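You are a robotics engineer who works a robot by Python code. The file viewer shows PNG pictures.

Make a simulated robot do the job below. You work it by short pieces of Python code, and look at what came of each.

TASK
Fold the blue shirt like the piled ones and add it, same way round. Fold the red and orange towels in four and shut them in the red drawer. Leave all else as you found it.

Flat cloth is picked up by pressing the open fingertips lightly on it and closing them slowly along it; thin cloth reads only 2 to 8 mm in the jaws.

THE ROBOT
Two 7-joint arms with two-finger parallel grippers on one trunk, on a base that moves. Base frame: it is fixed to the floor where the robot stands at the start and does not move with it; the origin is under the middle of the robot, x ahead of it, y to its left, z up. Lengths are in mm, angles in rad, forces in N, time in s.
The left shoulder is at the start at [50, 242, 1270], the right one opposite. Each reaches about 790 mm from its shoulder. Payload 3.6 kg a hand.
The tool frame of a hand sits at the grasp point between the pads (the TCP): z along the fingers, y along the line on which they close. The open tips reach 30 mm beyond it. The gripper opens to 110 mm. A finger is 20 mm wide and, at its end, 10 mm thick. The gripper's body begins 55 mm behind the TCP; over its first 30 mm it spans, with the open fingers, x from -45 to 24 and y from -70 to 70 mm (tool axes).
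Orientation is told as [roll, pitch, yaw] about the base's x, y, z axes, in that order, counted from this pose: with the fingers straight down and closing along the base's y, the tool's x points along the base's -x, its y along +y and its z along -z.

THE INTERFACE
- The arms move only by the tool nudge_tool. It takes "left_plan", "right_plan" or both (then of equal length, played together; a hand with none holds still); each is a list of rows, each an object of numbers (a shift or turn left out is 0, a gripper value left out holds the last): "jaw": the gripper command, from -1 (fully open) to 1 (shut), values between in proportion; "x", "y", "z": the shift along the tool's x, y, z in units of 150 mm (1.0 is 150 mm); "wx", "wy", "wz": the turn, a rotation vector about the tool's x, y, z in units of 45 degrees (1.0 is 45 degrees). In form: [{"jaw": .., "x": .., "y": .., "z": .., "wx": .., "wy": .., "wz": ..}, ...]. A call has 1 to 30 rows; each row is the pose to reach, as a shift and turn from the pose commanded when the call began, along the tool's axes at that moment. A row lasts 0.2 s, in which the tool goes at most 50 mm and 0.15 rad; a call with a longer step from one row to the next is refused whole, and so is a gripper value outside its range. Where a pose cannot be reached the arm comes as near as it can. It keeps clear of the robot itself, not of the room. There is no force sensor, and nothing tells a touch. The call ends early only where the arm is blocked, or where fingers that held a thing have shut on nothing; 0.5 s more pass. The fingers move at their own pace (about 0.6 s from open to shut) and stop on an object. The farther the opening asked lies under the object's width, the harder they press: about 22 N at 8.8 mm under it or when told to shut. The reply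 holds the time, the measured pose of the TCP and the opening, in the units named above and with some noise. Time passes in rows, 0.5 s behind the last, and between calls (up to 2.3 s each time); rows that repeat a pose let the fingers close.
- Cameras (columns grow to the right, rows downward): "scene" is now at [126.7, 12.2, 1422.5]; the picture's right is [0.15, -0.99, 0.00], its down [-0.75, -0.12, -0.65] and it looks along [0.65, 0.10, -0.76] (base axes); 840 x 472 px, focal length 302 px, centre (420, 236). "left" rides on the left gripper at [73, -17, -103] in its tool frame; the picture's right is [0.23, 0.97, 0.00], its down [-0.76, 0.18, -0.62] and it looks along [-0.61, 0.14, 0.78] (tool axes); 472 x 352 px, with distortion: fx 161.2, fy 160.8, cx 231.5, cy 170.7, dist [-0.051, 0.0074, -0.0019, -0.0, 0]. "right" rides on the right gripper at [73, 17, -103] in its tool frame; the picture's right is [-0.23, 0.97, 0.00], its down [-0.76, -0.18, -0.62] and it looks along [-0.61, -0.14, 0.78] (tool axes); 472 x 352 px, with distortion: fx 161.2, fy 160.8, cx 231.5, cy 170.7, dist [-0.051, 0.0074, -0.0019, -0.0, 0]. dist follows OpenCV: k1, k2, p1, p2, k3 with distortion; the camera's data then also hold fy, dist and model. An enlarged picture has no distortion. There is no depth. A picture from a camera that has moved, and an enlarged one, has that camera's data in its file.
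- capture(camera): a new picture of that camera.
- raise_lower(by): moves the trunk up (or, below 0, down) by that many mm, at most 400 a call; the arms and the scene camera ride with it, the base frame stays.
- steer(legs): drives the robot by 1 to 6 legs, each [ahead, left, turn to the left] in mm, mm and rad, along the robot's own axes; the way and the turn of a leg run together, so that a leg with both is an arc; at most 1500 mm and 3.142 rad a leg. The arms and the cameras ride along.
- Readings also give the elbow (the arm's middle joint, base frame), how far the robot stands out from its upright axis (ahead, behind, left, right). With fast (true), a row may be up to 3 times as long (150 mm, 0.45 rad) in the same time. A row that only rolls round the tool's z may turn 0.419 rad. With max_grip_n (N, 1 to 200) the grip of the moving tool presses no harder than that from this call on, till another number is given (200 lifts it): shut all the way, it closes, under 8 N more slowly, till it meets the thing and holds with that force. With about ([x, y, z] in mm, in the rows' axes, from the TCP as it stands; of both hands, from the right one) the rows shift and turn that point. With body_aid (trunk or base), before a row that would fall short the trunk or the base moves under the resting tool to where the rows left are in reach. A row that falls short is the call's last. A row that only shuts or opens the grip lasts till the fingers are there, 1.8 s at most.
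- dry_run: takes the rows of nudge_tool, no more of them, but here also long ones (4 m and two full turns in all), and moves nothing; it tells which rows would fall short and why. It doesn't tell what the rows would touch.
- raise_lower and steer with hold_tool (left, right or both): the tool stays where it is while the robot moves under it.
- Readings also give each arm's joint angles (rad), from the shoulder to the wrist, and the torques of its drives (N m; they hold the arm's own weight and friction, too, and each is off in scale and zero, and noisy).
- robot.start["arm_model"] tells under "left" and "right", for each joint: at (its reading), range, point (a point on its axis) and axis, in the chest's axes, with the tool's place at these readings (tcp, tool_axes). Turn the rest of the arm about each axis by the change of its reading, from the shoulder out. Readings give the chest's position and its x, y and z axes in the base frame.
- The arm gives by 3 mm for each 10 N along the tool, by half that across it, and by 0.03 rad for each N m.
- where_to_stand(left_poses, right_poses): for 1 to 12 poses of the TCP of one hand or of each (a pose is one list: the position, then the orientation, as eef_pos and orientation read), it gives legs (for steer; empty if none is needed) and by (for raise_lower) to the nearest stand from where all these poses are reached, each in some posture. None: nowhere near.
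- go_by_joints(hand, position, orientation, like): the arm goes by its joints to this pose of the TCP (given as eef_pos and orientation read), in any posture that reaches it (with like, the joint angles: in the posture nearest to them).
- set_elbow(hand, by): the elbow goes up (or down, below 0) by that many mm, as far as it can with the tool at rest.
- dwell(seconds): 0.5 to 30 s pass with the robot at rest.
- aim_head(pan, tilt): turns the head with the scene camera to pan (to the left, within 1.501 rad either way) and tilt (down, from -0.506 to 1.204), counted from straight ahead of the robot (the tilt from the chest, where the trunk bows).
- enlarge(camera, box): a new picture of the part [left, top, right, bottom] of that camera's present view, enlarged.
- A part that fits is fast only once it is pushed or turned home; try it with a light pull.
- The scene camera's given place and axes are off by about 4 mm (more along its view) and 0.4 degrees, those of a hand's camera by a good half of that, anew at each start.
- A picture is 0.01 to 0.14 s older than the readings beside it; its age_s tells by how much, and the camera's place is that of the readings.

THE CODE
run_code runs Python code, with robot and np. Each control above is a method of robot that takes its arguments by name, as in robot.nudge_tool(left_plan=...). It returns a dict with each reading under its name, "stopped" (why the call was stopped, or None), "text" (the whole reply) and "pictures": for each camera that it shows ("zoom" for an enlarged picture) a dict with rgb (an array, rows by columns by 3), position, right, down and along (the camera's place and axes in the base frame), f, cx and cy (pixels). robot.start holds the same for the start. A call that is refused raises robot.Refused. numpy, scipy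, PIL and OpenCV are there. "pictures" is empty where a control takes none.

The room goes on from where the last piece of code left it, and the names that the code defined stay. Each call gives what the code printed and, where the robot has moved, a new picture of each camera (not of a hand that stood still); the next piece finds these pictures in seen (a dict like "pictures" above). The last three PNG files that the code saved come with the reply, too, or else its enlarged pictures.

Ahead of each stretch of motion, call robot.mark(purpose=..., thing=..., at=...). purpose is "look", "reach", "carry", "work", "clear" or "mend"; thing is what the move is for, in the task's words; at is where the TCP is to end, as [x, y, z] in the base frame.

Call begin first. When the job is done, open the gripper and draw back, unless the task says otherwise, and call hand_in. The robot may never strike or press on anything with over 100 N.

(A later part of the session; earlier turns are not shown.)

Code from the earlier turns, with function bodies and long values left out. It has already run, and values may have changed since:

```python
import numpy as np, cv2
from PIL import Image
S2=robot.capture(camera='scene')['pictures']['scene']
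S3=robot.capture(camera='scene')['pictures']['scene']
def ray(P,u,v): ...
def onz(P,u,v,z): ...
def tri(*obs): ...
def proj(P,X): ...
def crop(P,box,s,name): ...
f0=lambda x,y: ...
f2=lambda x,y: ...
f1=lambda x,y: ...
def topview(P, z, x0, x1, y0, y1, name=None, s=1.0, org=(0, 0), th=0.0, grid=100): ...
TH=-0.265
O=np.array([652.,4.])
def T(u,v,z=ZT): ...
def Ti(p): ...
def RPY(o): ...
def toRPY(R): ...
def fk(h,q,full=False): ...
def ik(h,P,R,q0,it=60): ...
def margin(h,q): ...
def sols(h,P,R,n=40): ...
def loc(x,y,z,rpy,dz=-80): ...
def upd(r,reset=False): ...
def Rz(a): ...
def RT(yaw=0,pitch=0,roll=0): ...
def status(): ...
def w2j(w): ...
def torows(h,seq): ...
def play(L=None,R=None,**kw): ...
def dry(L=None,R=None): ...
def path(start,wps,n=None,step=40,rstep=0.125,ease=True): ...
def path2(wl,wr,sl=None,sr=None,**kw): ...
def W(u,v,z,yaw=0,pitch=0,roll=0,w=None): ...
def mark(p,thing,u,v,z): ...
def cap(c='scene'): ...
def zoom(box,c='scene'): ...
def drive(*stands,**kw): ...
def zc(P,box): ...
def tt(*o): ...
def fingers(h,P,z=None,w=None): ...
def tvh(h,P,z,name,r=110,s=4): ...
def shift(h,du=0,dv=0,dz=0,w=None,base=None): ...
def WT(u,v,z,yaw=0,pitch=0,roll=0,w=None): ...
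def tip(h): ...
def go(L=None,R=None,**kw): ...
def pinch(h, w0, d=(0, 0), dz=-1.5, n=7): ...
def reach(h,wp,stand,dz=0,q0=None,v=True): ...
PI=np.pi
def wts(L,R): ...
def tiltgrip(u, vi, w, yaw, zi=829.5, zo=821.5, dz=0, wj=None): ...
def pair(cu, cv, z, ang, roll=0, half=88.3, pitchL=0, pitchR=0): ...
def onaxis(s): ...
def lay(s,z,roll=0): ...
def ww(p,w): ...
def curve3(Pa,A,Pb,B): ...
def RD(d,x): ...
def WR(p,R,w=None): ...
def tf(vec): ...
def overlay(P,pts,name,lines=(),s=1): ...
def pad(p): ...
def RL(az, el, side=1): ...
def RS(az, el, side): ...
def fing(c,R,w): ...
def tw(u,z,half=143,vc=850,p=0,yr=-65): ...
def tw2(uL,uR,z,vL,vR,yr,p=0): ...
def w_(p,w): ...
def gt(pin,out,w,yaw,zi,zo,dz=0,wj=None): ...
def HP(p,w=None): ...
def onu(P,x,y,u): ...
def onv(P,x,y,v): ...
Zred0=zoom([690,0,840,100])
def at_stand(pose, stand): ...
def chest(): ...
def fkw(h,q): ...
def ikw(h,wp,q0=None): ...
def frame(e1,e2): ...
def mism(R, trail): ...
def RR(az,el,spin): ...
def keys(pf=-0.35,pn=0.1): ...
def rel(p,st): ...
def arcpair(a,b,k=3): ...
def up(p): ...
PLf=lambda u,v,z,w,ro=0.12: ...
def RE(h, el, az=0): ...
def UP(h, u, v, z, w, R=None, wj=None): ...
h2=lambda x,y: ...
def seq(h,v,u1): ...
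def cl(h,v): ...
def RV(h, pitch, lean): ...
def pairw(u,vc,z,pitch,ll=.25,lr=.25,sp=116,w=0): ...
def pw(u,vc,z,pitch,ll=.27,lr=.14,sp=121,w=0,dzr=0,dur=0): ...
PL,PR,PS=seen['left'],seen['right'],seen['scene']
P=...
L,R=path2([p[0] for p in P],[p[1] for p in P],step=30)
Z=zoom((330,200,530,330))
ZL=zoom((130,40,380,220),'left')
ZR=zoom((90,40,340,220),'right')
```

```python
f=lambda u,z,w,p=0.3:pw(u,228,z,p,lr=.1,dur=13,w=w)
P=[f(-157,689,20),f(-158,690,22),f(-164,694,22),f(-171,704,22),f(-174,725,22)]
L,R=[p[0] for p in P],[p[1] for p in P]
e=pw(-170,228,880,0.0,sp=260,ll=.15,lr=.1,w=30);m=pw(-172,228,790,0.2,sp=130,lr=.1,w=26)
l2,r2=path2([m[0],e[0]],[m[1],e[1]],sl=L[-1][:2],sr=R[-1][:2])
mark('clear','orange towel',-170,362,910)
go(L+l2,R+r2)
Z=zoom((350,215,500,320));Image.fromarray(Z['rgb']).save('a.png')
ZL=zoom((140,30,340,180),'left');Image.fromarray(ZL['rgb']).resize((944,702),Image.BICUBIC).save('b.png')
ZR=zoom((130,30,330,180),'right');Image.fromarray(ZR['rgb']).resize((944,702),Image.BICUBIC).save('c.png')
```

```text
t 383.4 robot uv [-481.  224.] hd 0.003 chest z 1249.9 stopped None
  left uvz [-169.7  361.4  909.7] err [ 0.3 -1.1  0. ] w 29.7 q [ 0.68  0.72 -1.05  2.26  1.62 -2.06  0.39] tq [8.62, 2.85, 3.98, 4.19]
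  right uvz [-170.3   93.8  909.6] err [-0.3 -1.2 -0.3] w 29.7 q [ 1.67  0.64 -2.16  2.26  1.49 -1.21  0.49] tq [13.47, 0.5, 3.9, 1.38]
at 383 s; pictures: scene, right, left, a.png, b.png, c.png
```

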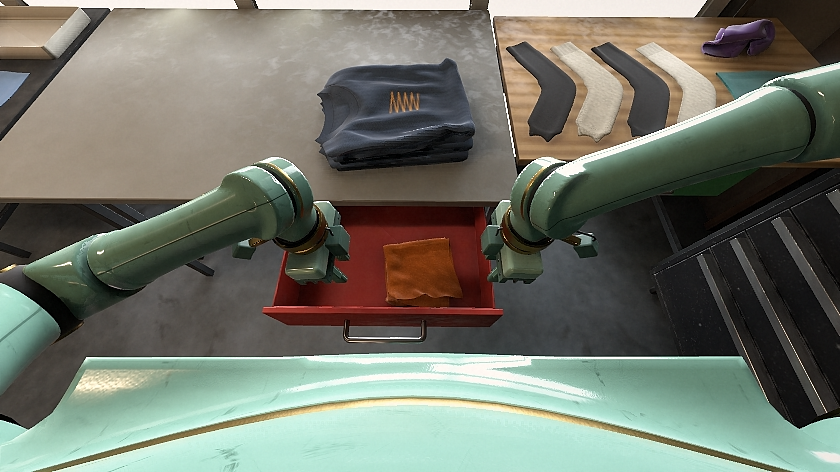

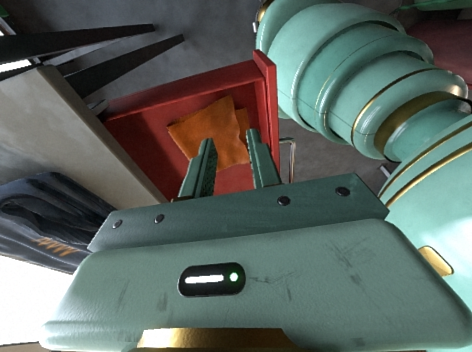

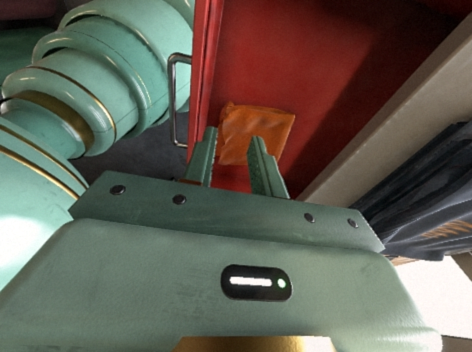

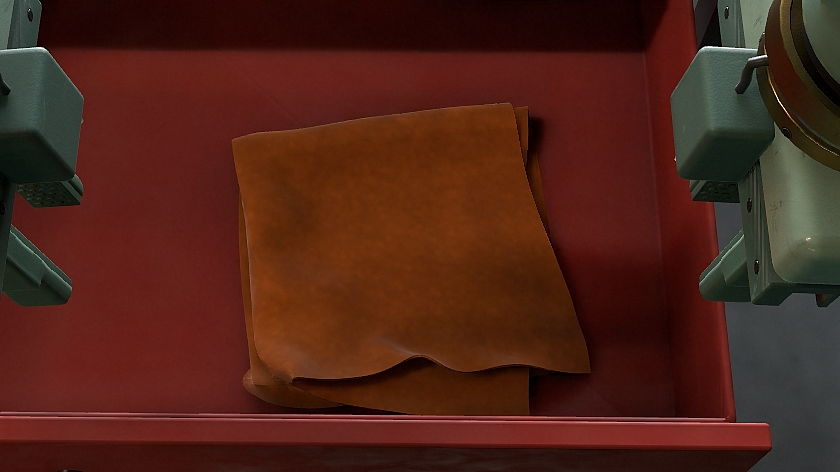

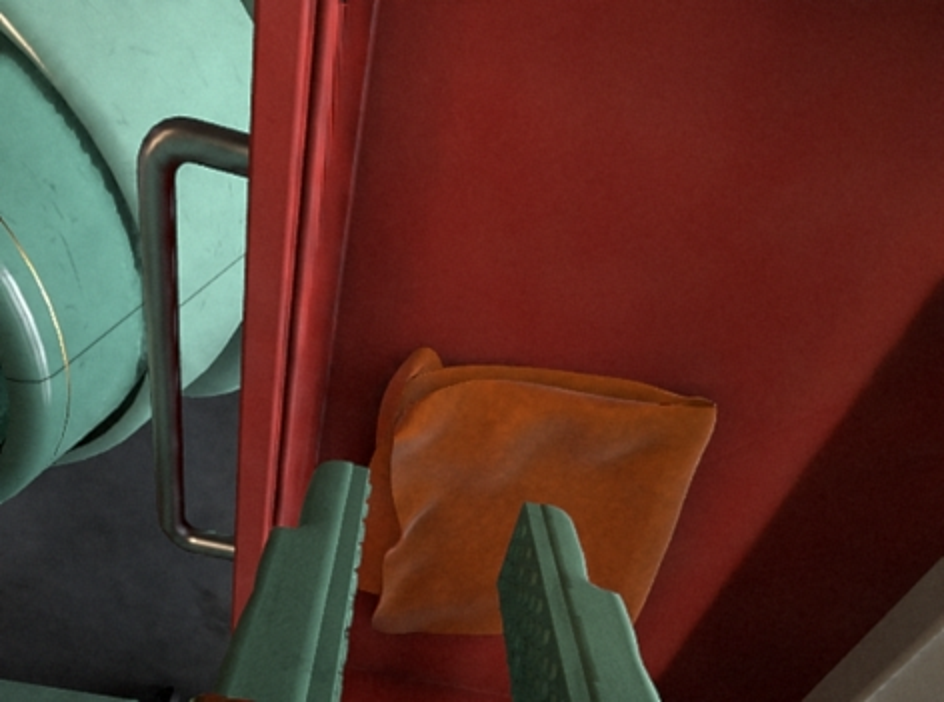

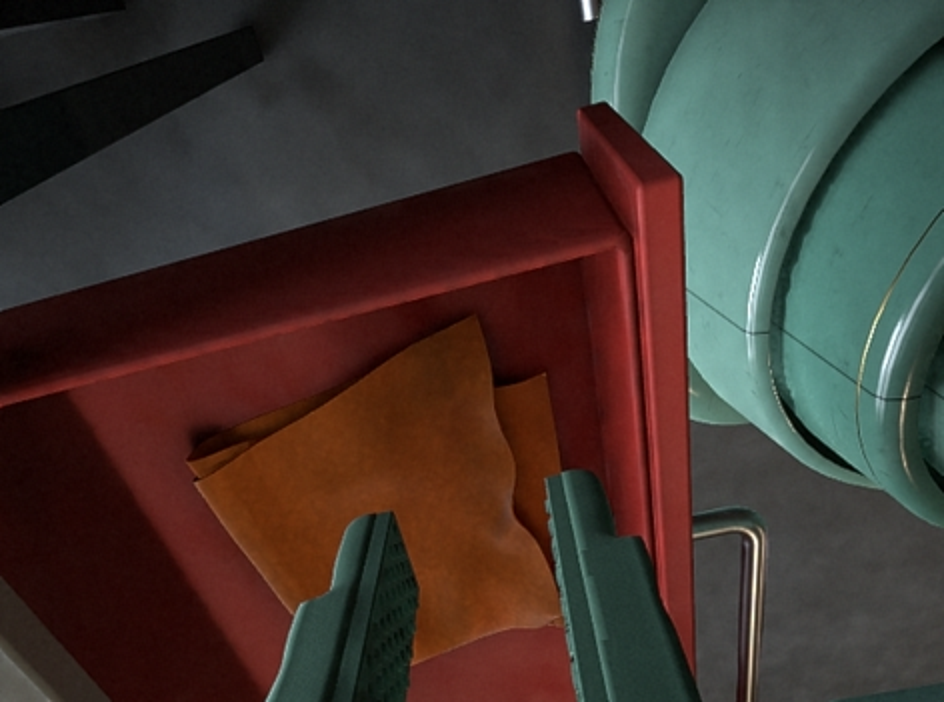

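```python
topview(Z,682,-230,40,70,350,'a.png',s=3,org=O,th=TH,grid=20)
print('top corner',tt((Z,590,373),(ZR,*h2(475,314))),'second',tt((Z,529,418),(ZR,*h2(545,373))))
print('back right',tt((Z,511,103),(ZR,*h2(194,482))),'back left',tt((Z,233,140),(ZL,*h2(716,404))),'front left',tt((Z,243,378),(ZL,*h2(423,347))))
Z5=zoom((375,275,425,312));Image.fromarray(Z5['rgb']).save('b.png')
Z6=zoom((205,90,255,130),'left');Image.fromarray(Z6['rgb']).resize((944,702),Image.BICUBIC).save('c.png')
```

```text
top corner (array([-166.2,  122.3,  672.9]), [2.0, 2.0]) second (array([-191.3,  155.4,  674.2]), [2.8, 2.8])
back right (array([-13.2, 161.4, 686.5]), [2.2, 2.2]) back left (array([-34.3, 319.4, 686.2]), [0.6, 0.6]) front left (array([-169.4,  307.3,  675.7]), [0.6, 0.6])
at 383 s; pictures: a.png, b.png, c.png
```

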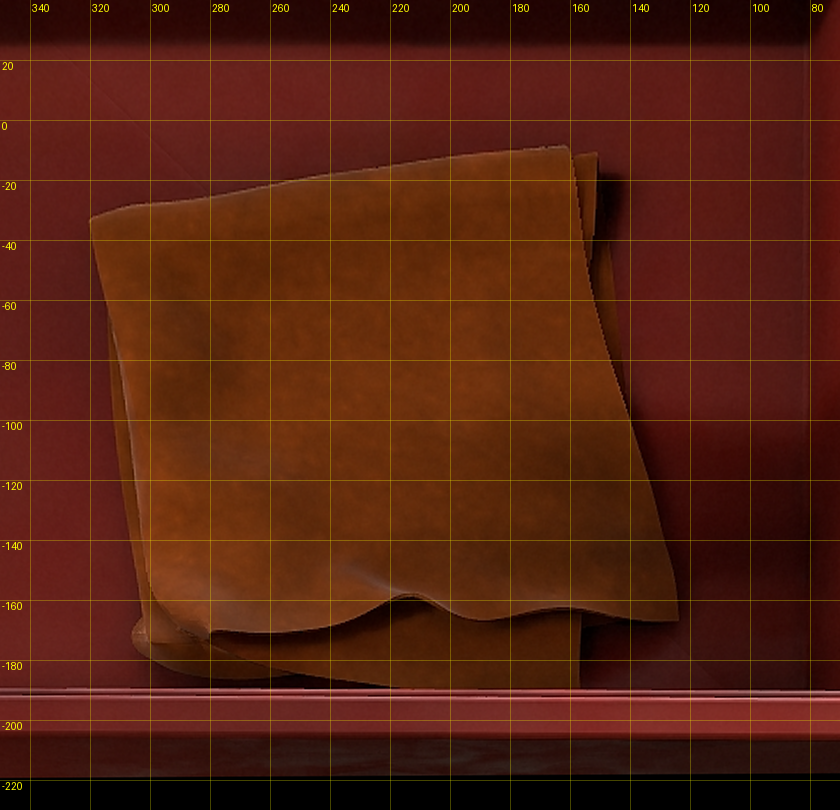

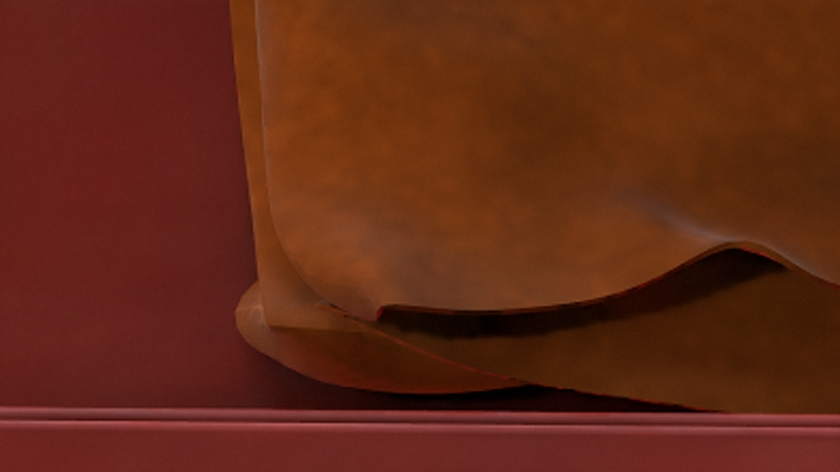

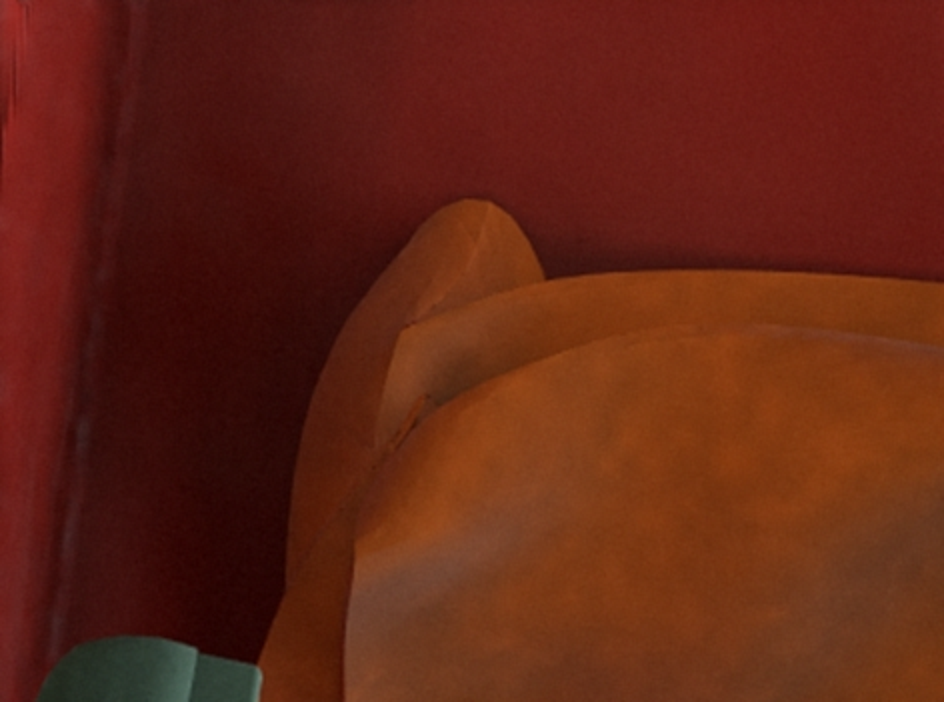

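```python
for P,n in((S2,'a.png'),(S3,'b.png'),(Zred0,'c.png')):
    Image.fromarray(P['rgb']).resize((1260,708),Image.BICUBIC).save(n);print(Ti(P['position']).round(),tf(np.array(P['along'])).round(2))
```

```text
[-507. -205. 1436.] [ 0.66 -0.39 -0.64]
[-551. -246. 1444.] [ 0.27 -0.78 -0.56]
[-423.  566. 1607.] [ 0.35 -0.3  -0.89]
at 383 s; pictures: a.png, b.png, c.png
```

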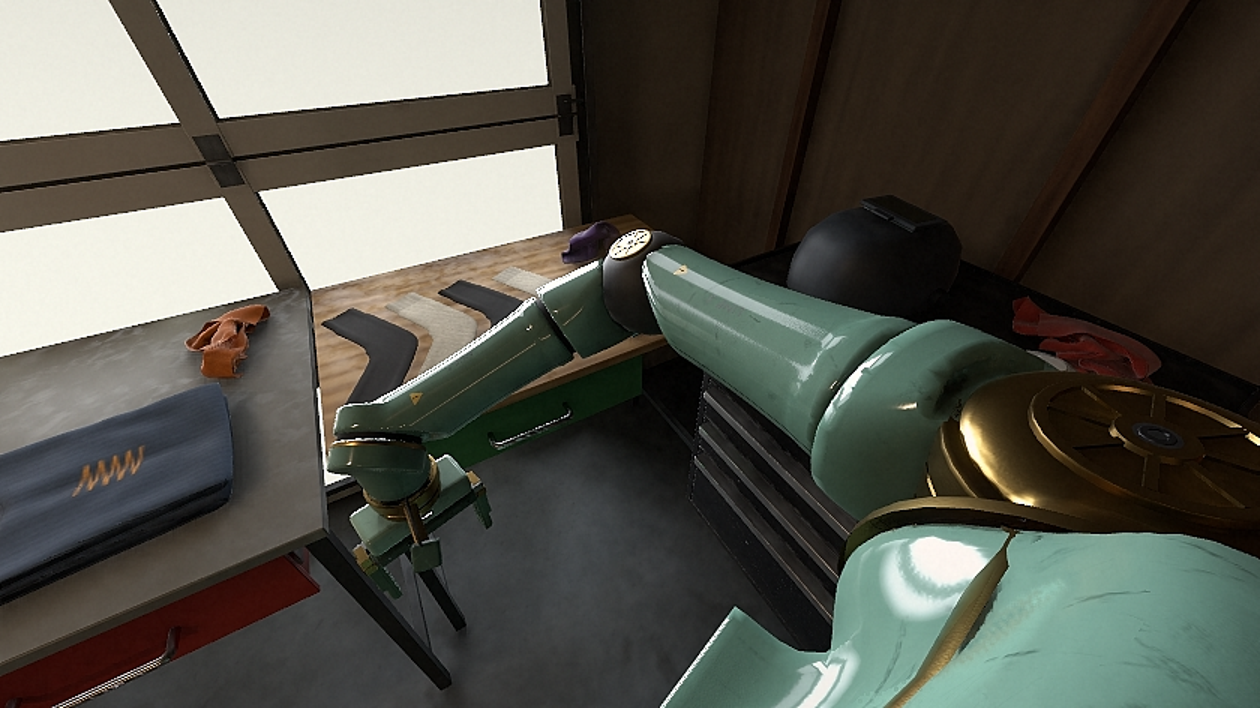

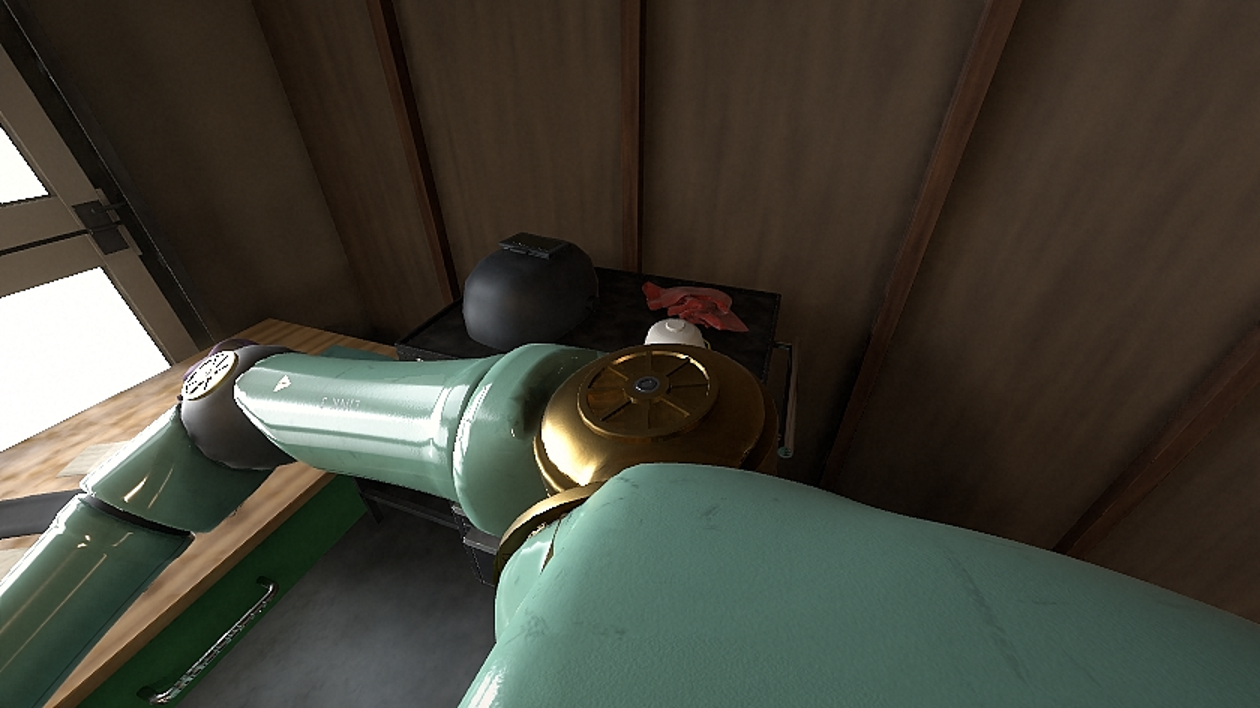

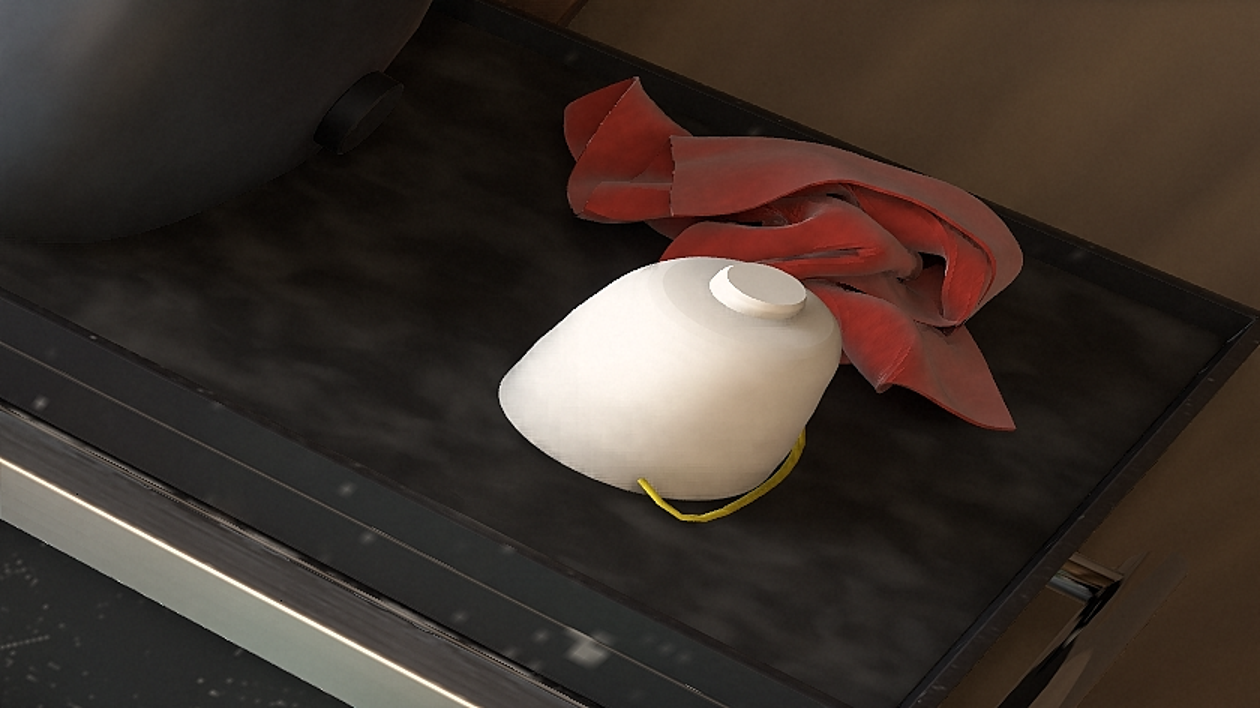

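```python
k=lambda x,y:(x/1.5,y/1.5)
print('back right',tt((S3,*k(780,294)),(Zred0,*k(1259,316))))
print('flat corner',tt((S3,*k(747,331)),(Zred0,*k(1014,429))),'raised',tt((S3,*k(647,282)),(Zred0,*k(637,77))),'valve',tt((S3,*k(675,324)),(Zred0,*k(766,284))))
for z in(970,985):
    print(z,'front rim',Ti(onz(Zred0,*k(5,298),z)).round(),Ti(onz(Zred0,*k(745,705),z)).round(),'right rim',Ti(onz(Zred0,*k(930,705),z)).round(),'front left',Ti(onz(S3,*k(397,343),z)).round(),'back rim',Ti(onz(Zred0,*k(480,0),z)).round())
print('foot',Ti(onz(seen['scene'],655,291,20)).round(),Ti(onz(S2,*k(690,500),130)).round())
print('helmet',tt((S3,*k(527,243)),(S2,*k(895,212))))
```

```text
back right (array([ -565. , -1259.4,   965. ]), [2.6, 2.6])
flat corner (array([ -516.6, -1048.7,   974.3]), [0.3, 0.3]) raised (array([ -277.6, -1144.3,  1001.4]), [1.2, 1.2]) valve (array([-395.4, -936.5, 1029.5]), [0.5, 0.5])
970 front rim [-151. -793.  970.] [-514. -763.  970.] right rim [-566. -824.  970.] front left [ 112. -789.  970.] back rim [ -179. -1250.   970.]
985 front rim [-157. -761.  985.] [-512. -732.  985.] right rim [-563. -791.  985.] front left [  91. -771.  985.] back rim [ -184. -1207.   985.]
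foot [  55. -862.   20.] [  99. -788.  130.]
helmet (array([-116.5, -928.6, 1144.7]), [3.2, 3.2])
at 383 s; pictures: none, as the robot has not moved
```

```python
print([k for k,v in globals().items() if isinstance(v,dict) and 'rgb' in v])
for kx in [k for k,v in globals().items() if isinstance(v,dict) and 'rgb' in v and k[0]=='S']:
    P=globals()[kx];print(kx,Ti(P['position']).round(),tf(np.array(P['along'])).round(2))
PL=cap('left');Image.fromarray(PL['rgb']).resize((944,704),Image.BICUBIC).save('a.png')
for c in('left','right'):
    P=robot.start['pictures'][c];print(c,Ti(P['position']).round(),tf(np.array(P['along'])).round(2))
```

```text
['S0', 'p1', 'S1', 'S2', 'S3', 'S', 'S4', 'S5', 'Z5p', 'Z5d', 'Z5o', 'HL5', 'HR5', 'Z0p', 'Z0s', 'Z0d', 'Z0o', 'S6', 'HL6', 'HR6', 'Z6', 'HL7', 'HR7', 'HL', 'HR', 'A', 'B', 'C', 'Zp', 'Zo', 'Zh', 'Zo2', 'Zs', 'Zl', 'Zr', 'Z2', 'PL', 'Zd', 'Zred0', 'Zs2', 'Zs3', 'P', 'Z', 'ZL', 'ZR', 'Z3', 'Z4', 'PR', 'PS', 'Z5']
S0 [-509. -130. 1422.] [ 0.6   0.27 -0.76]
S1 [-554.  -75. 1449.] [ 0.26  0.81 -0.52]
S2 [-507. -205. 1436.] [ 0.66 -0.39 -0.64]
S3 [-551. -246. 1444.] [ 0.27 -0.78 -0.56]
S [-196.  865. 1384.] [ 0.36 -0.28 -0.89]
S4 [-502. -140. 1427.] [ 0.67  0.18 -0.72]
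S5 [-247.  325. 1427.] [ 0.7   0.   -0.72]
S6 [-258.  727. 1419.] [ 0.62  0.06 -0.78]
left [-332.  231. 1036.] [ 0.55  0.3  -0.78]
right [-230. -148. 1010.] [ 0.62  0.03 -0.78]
at 383 s; pictures: a.png
```

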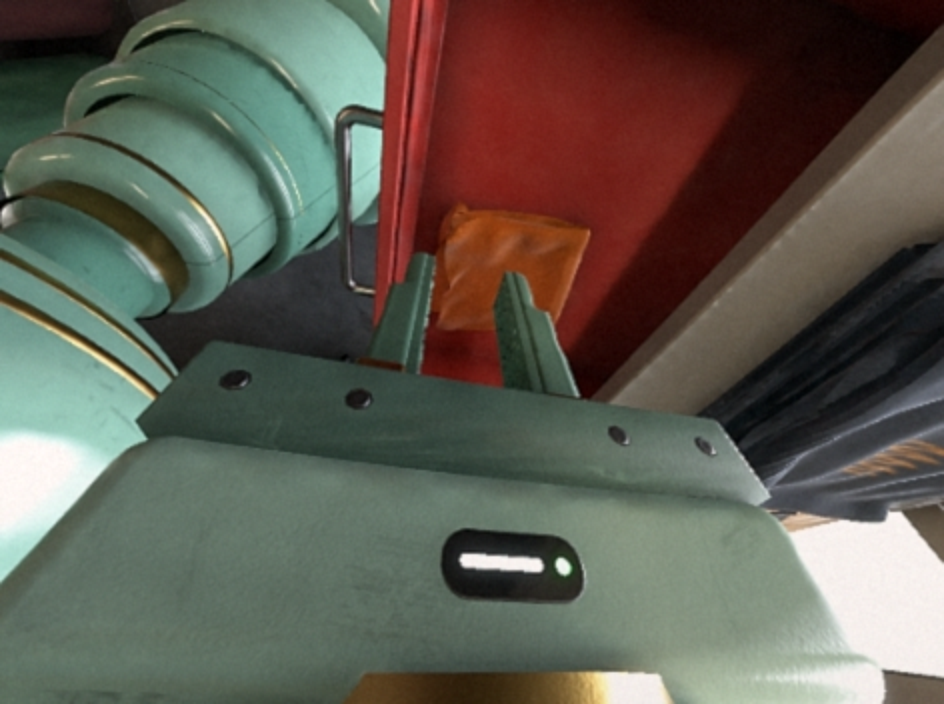

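```python
mark('reach','red towel',-517,-1049,1000)
r=robot.raise_lower(by=200);upd(r,True)
r=robot.aim_head(pan=0,tilt=0.9);upd(r,True)
drive((-487,0,-0.1),(-480,-300,-1.35))
S7=cap();Image.fromarray(S7['rgb']).resize((1680,944),Image.BICUBIC).save('a.png')
```

```text
legs [[5.1, -223.99, -0.1], [218.1, -234.91, -1.25]]
t 393.3 robot uv [-483. -303.] hd -1.374 chest z 1450.3 stopped None
  left uvz [-288.  -582.7 1109.5] err [0. 0. 0.] w 29.7 q [ 0.96  0.78 -1.42  2.16  1.6  -1.71  0.3 ] tq [9.87, 2.3, 5.4, 3.28]
  right uvz [-551.2 -633.2 1109.6] err [0. 0. 0.] w 29.7 q [ 1.53  0.65 -2.07  2.15  1.57 -1.25  0.36] tq [14.75, 0.62, 3.86, 0.72]
at 393 s; pictures: scene, right, left, a.png
```

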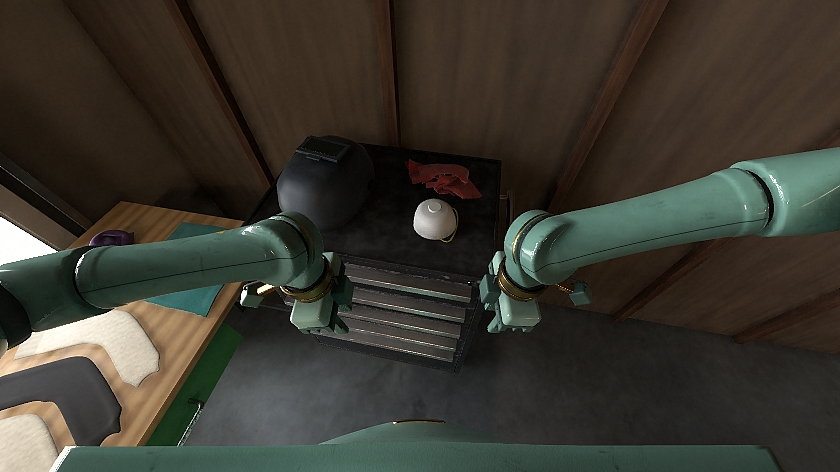

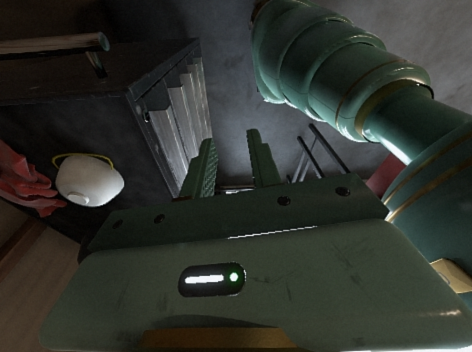

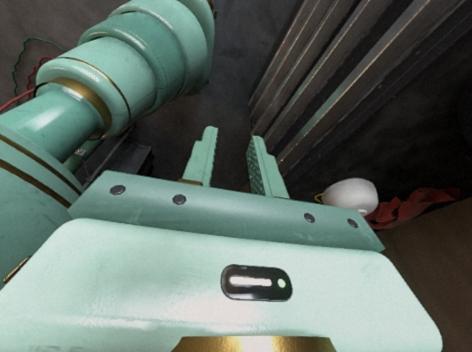

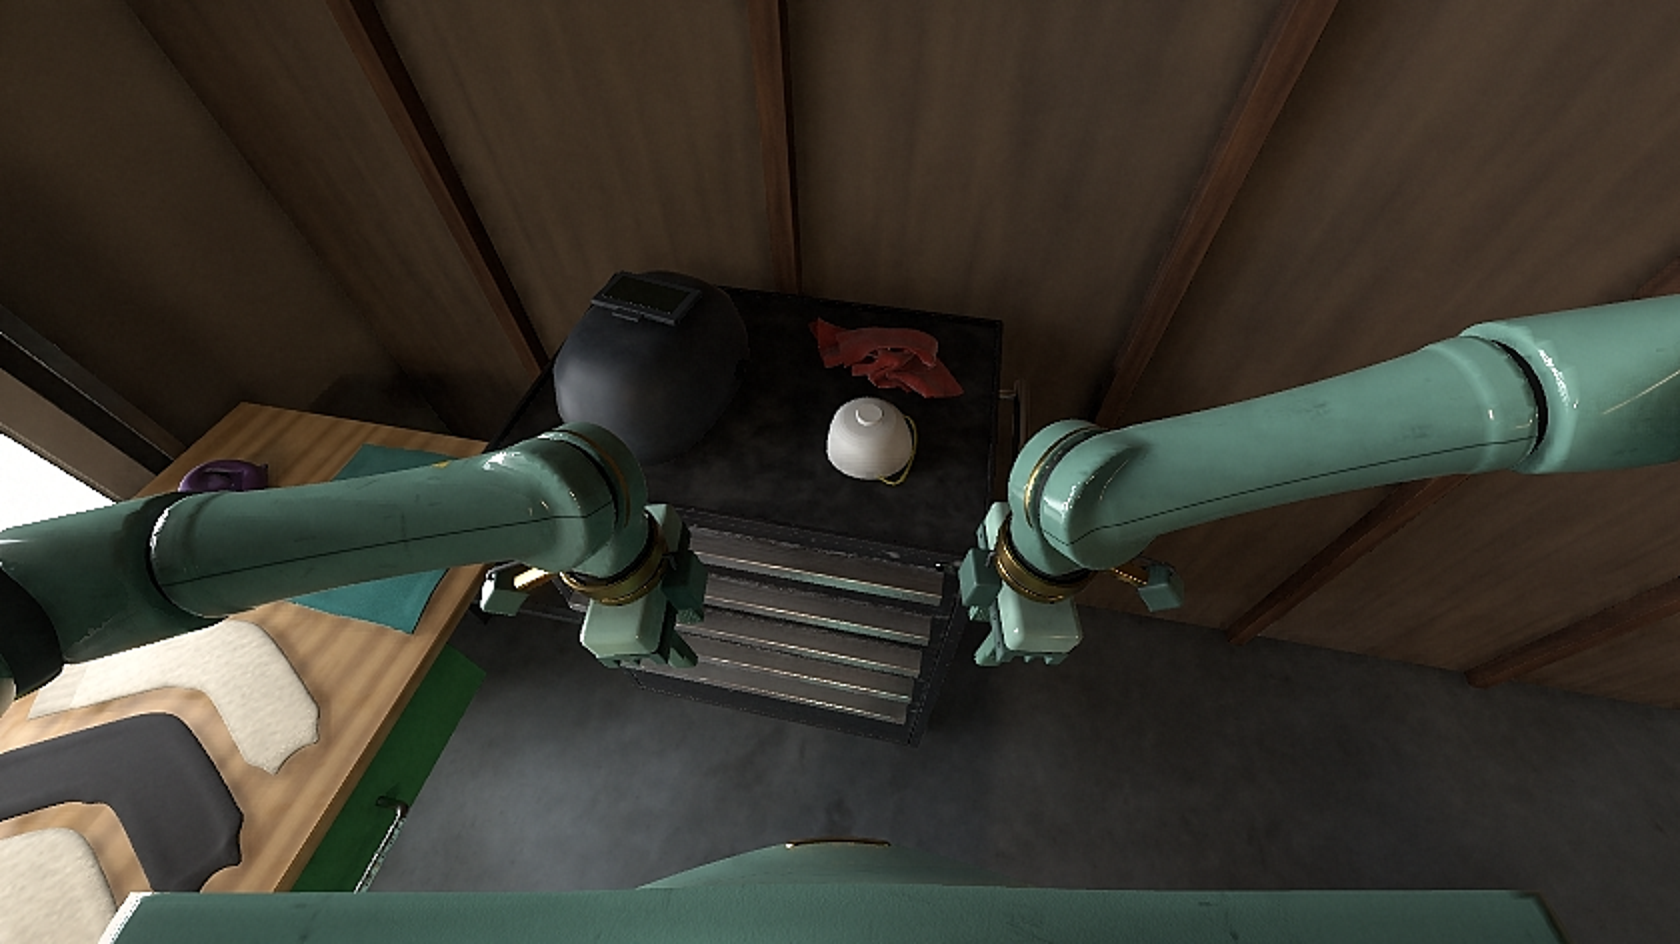

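```python
def bright(P,name,g=0.65,s=None):
    a=(255*(P['rgb']/255.)**g).astype(np.uint8);im=Image.fromarray(a)
    if s: im=im.resize((int(im.width*s),int(im.height*s)),Image.BICUBIC)
    im.save(name)
Zr1=zoom((385,140,505,215));bright(Zr1,'a.png',s=2)
Zr2=zoom((0,120,130,230),'right');bright(Zr2,'b.png',s=2)
Zr3=zoom((350,160,472,250),'left');bright(Zr3,'c.png',s=2)
for x,y in((960,560),(680,510),(1000,322)): print(Ti(onz(S7,x/2,y/2,970)).round())
print(Ti(onz(S7,940/2,590/2,900)).round(),Ti(onz(S7,1100/2,610/2,0)).round())
```

```text
[-534. -778.  970.]
[-182. -782.  970.]
[ -565. -1241.   970.]
[-520. -772.  900.] [-1045. -1284.     0.]
at 393 s; pictures: a.png, b.png, c.png
```

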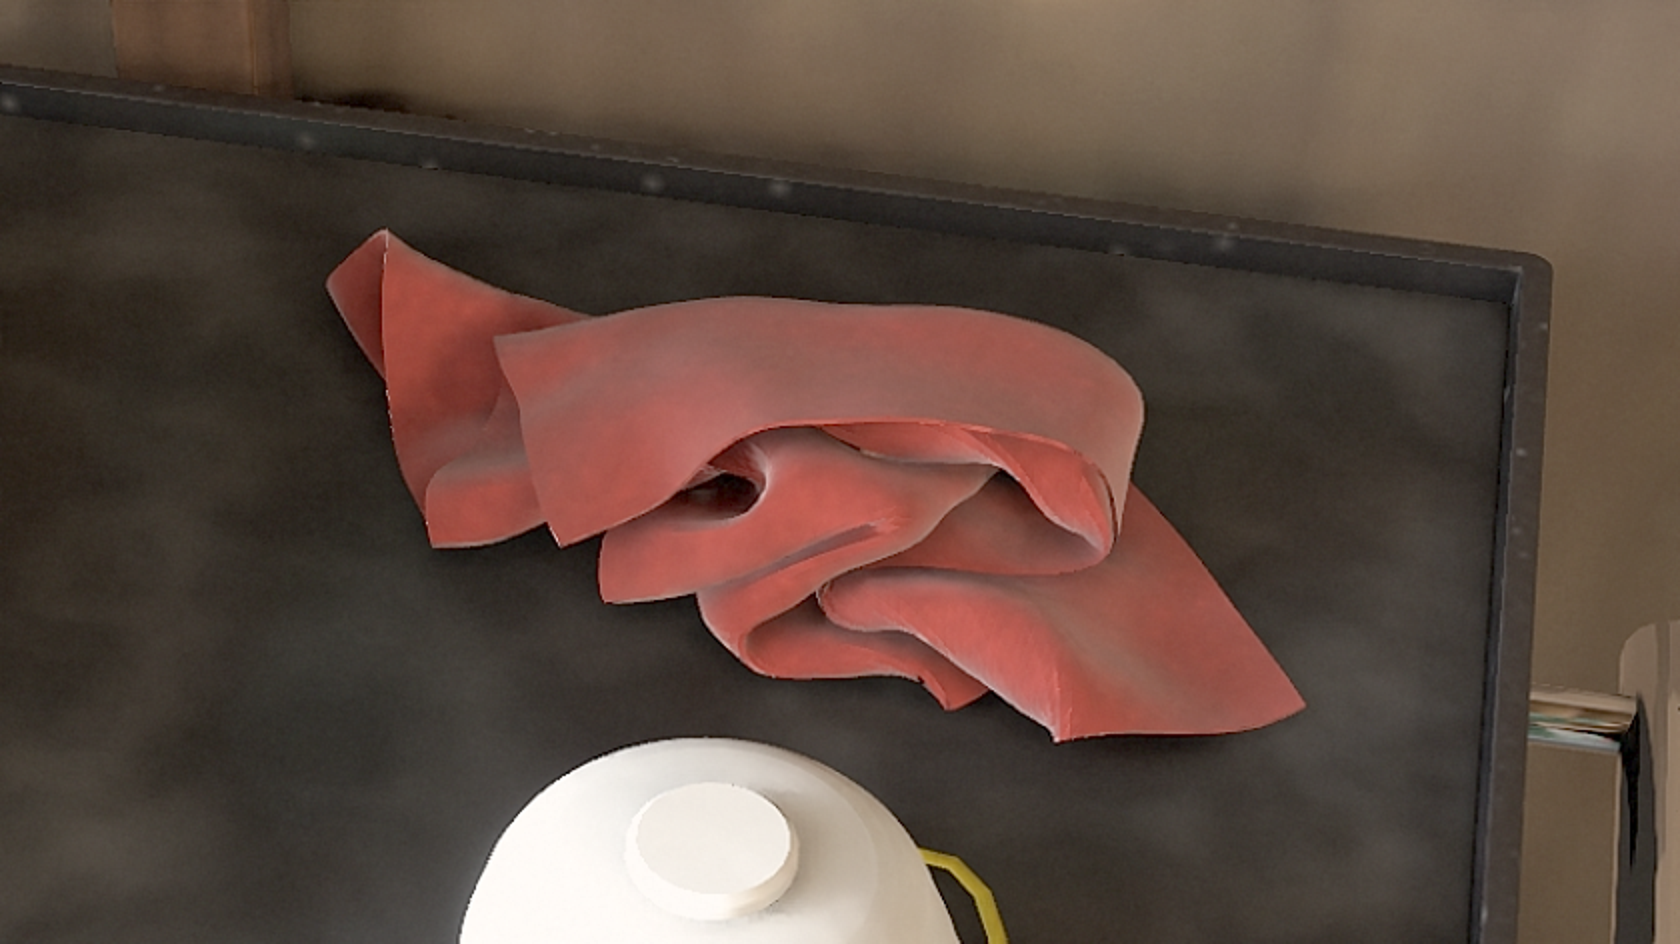

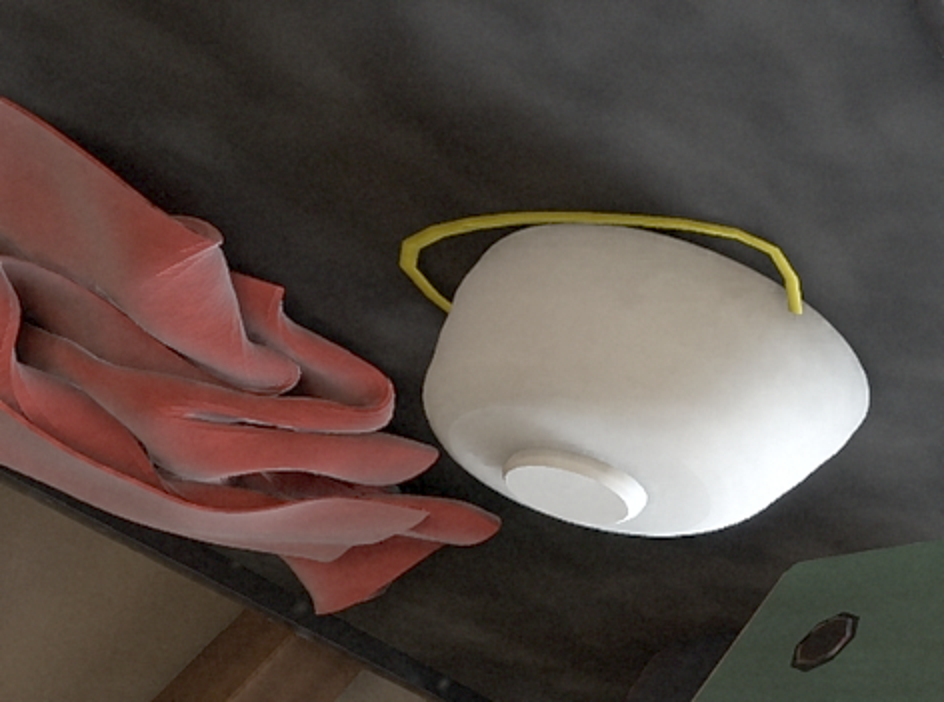

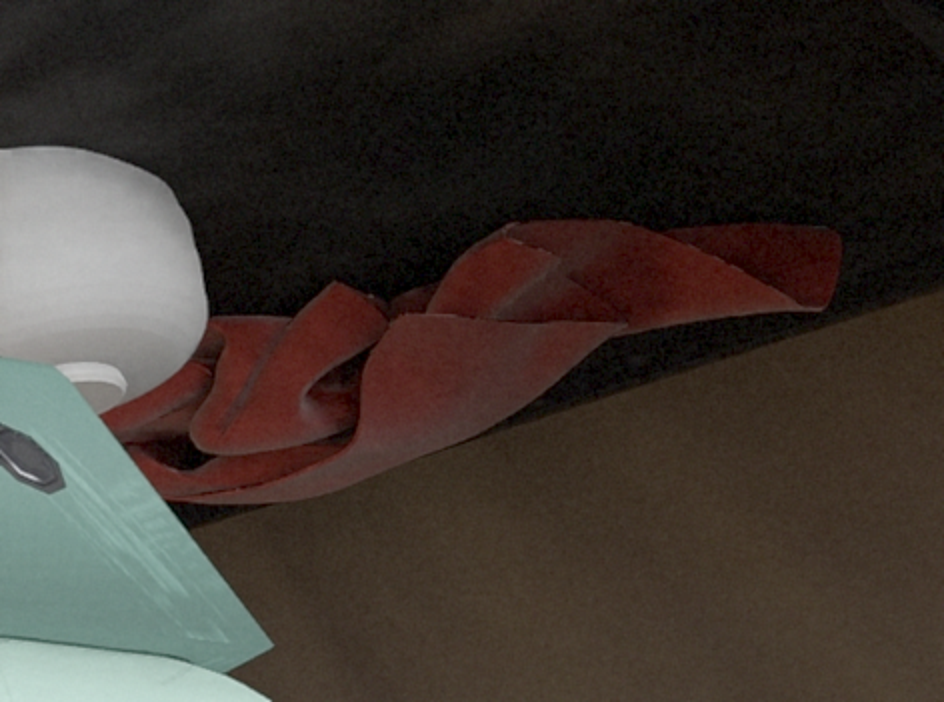

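```python
SC=(-440,-560,-PI/2)
drive(SC)
Zr4=zoom((330,200,490,300));bright(Zr4,'a.png',s=2)
```

```text
legs [[260.19, 17.74, -0.2]]
t 400.3 robot uv [-446. -524.] hd -1.553 chest z 1450.5 stopped stopped in leg 1: the robot was blocked (the scanner: something stands in the base's way); the commanded pose is now the measured one
  left uvz [-300.7 -832.3 1109.8] err [0. 0. 0.] w 29.7 q [ 0.96  0.78 -1.42  2.16  1.6  -1.71  0.3 ] tq [9.89, 2.57, 5.28, 3.48]
  right uvz [-568.7 -836.1 1109.6] err [0. 0. 0.] w 29.7 q [ 1.53  0.65 -2.07  2.15  1.57 -1.25  0.36] tq [14.68, 0.44, 3.99, 1.0]
at 400 s; pictures: scene, right, left, a.png
```

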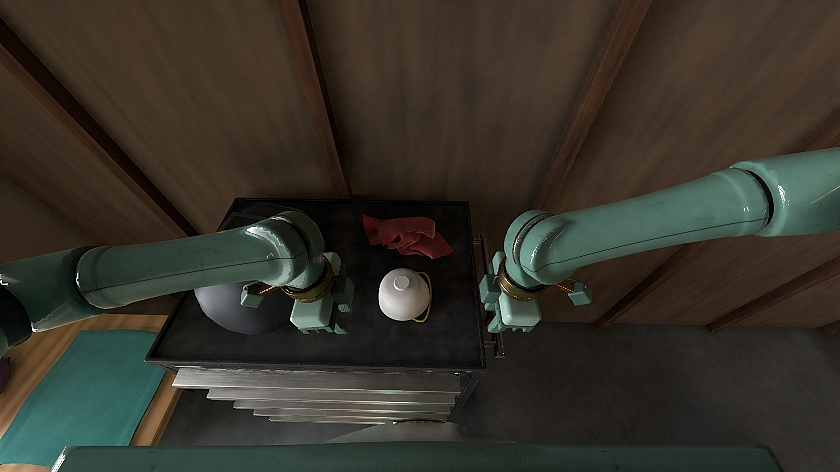

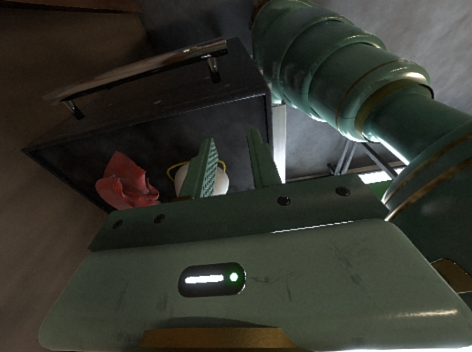

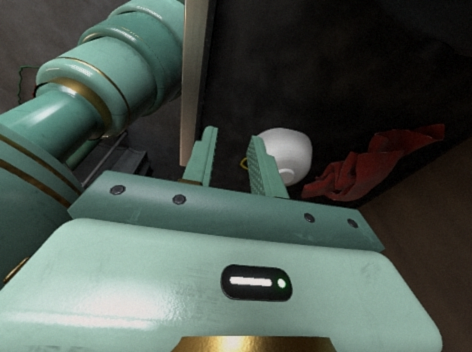

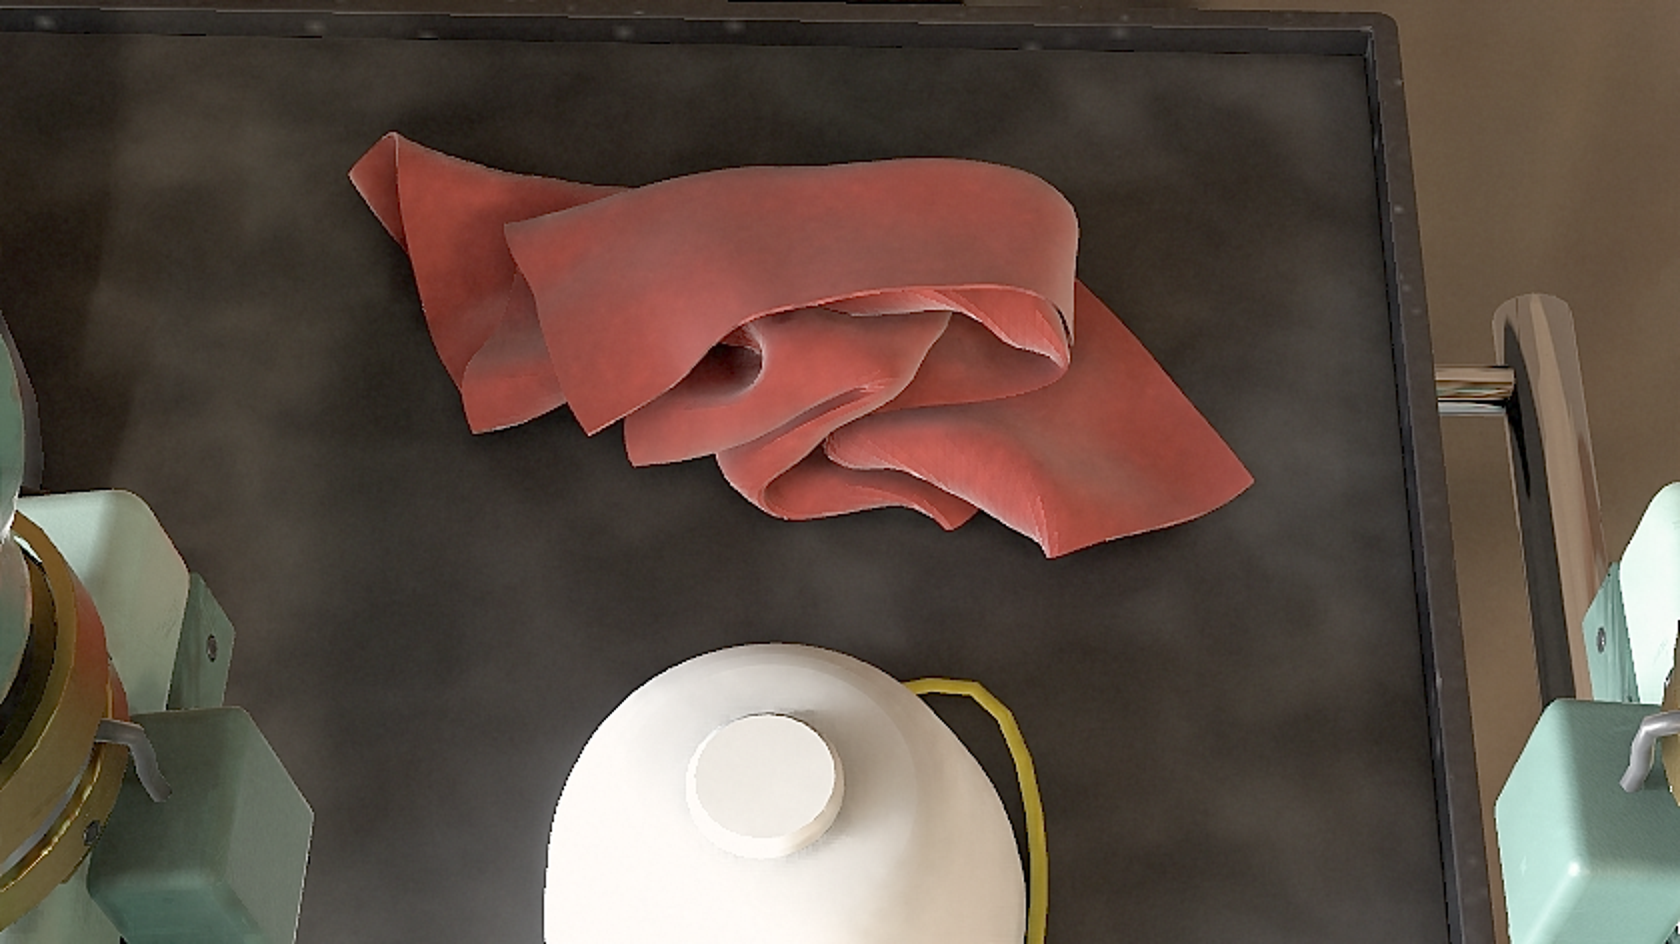

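```python
Zr5=zoom((355,205,415,255));bright(Zr5,'a.png',s=1.5)
Zr6=zoom((85,140,175,215),'right');bright(Zr6,'b.png',s=2)
Zr7=zoom((330,110,455,210),'left');bright(Zr7,'c.png',g=0.55,s=2)
```

```text
at 400 s; pictures: a.png, b.png, c.png
```

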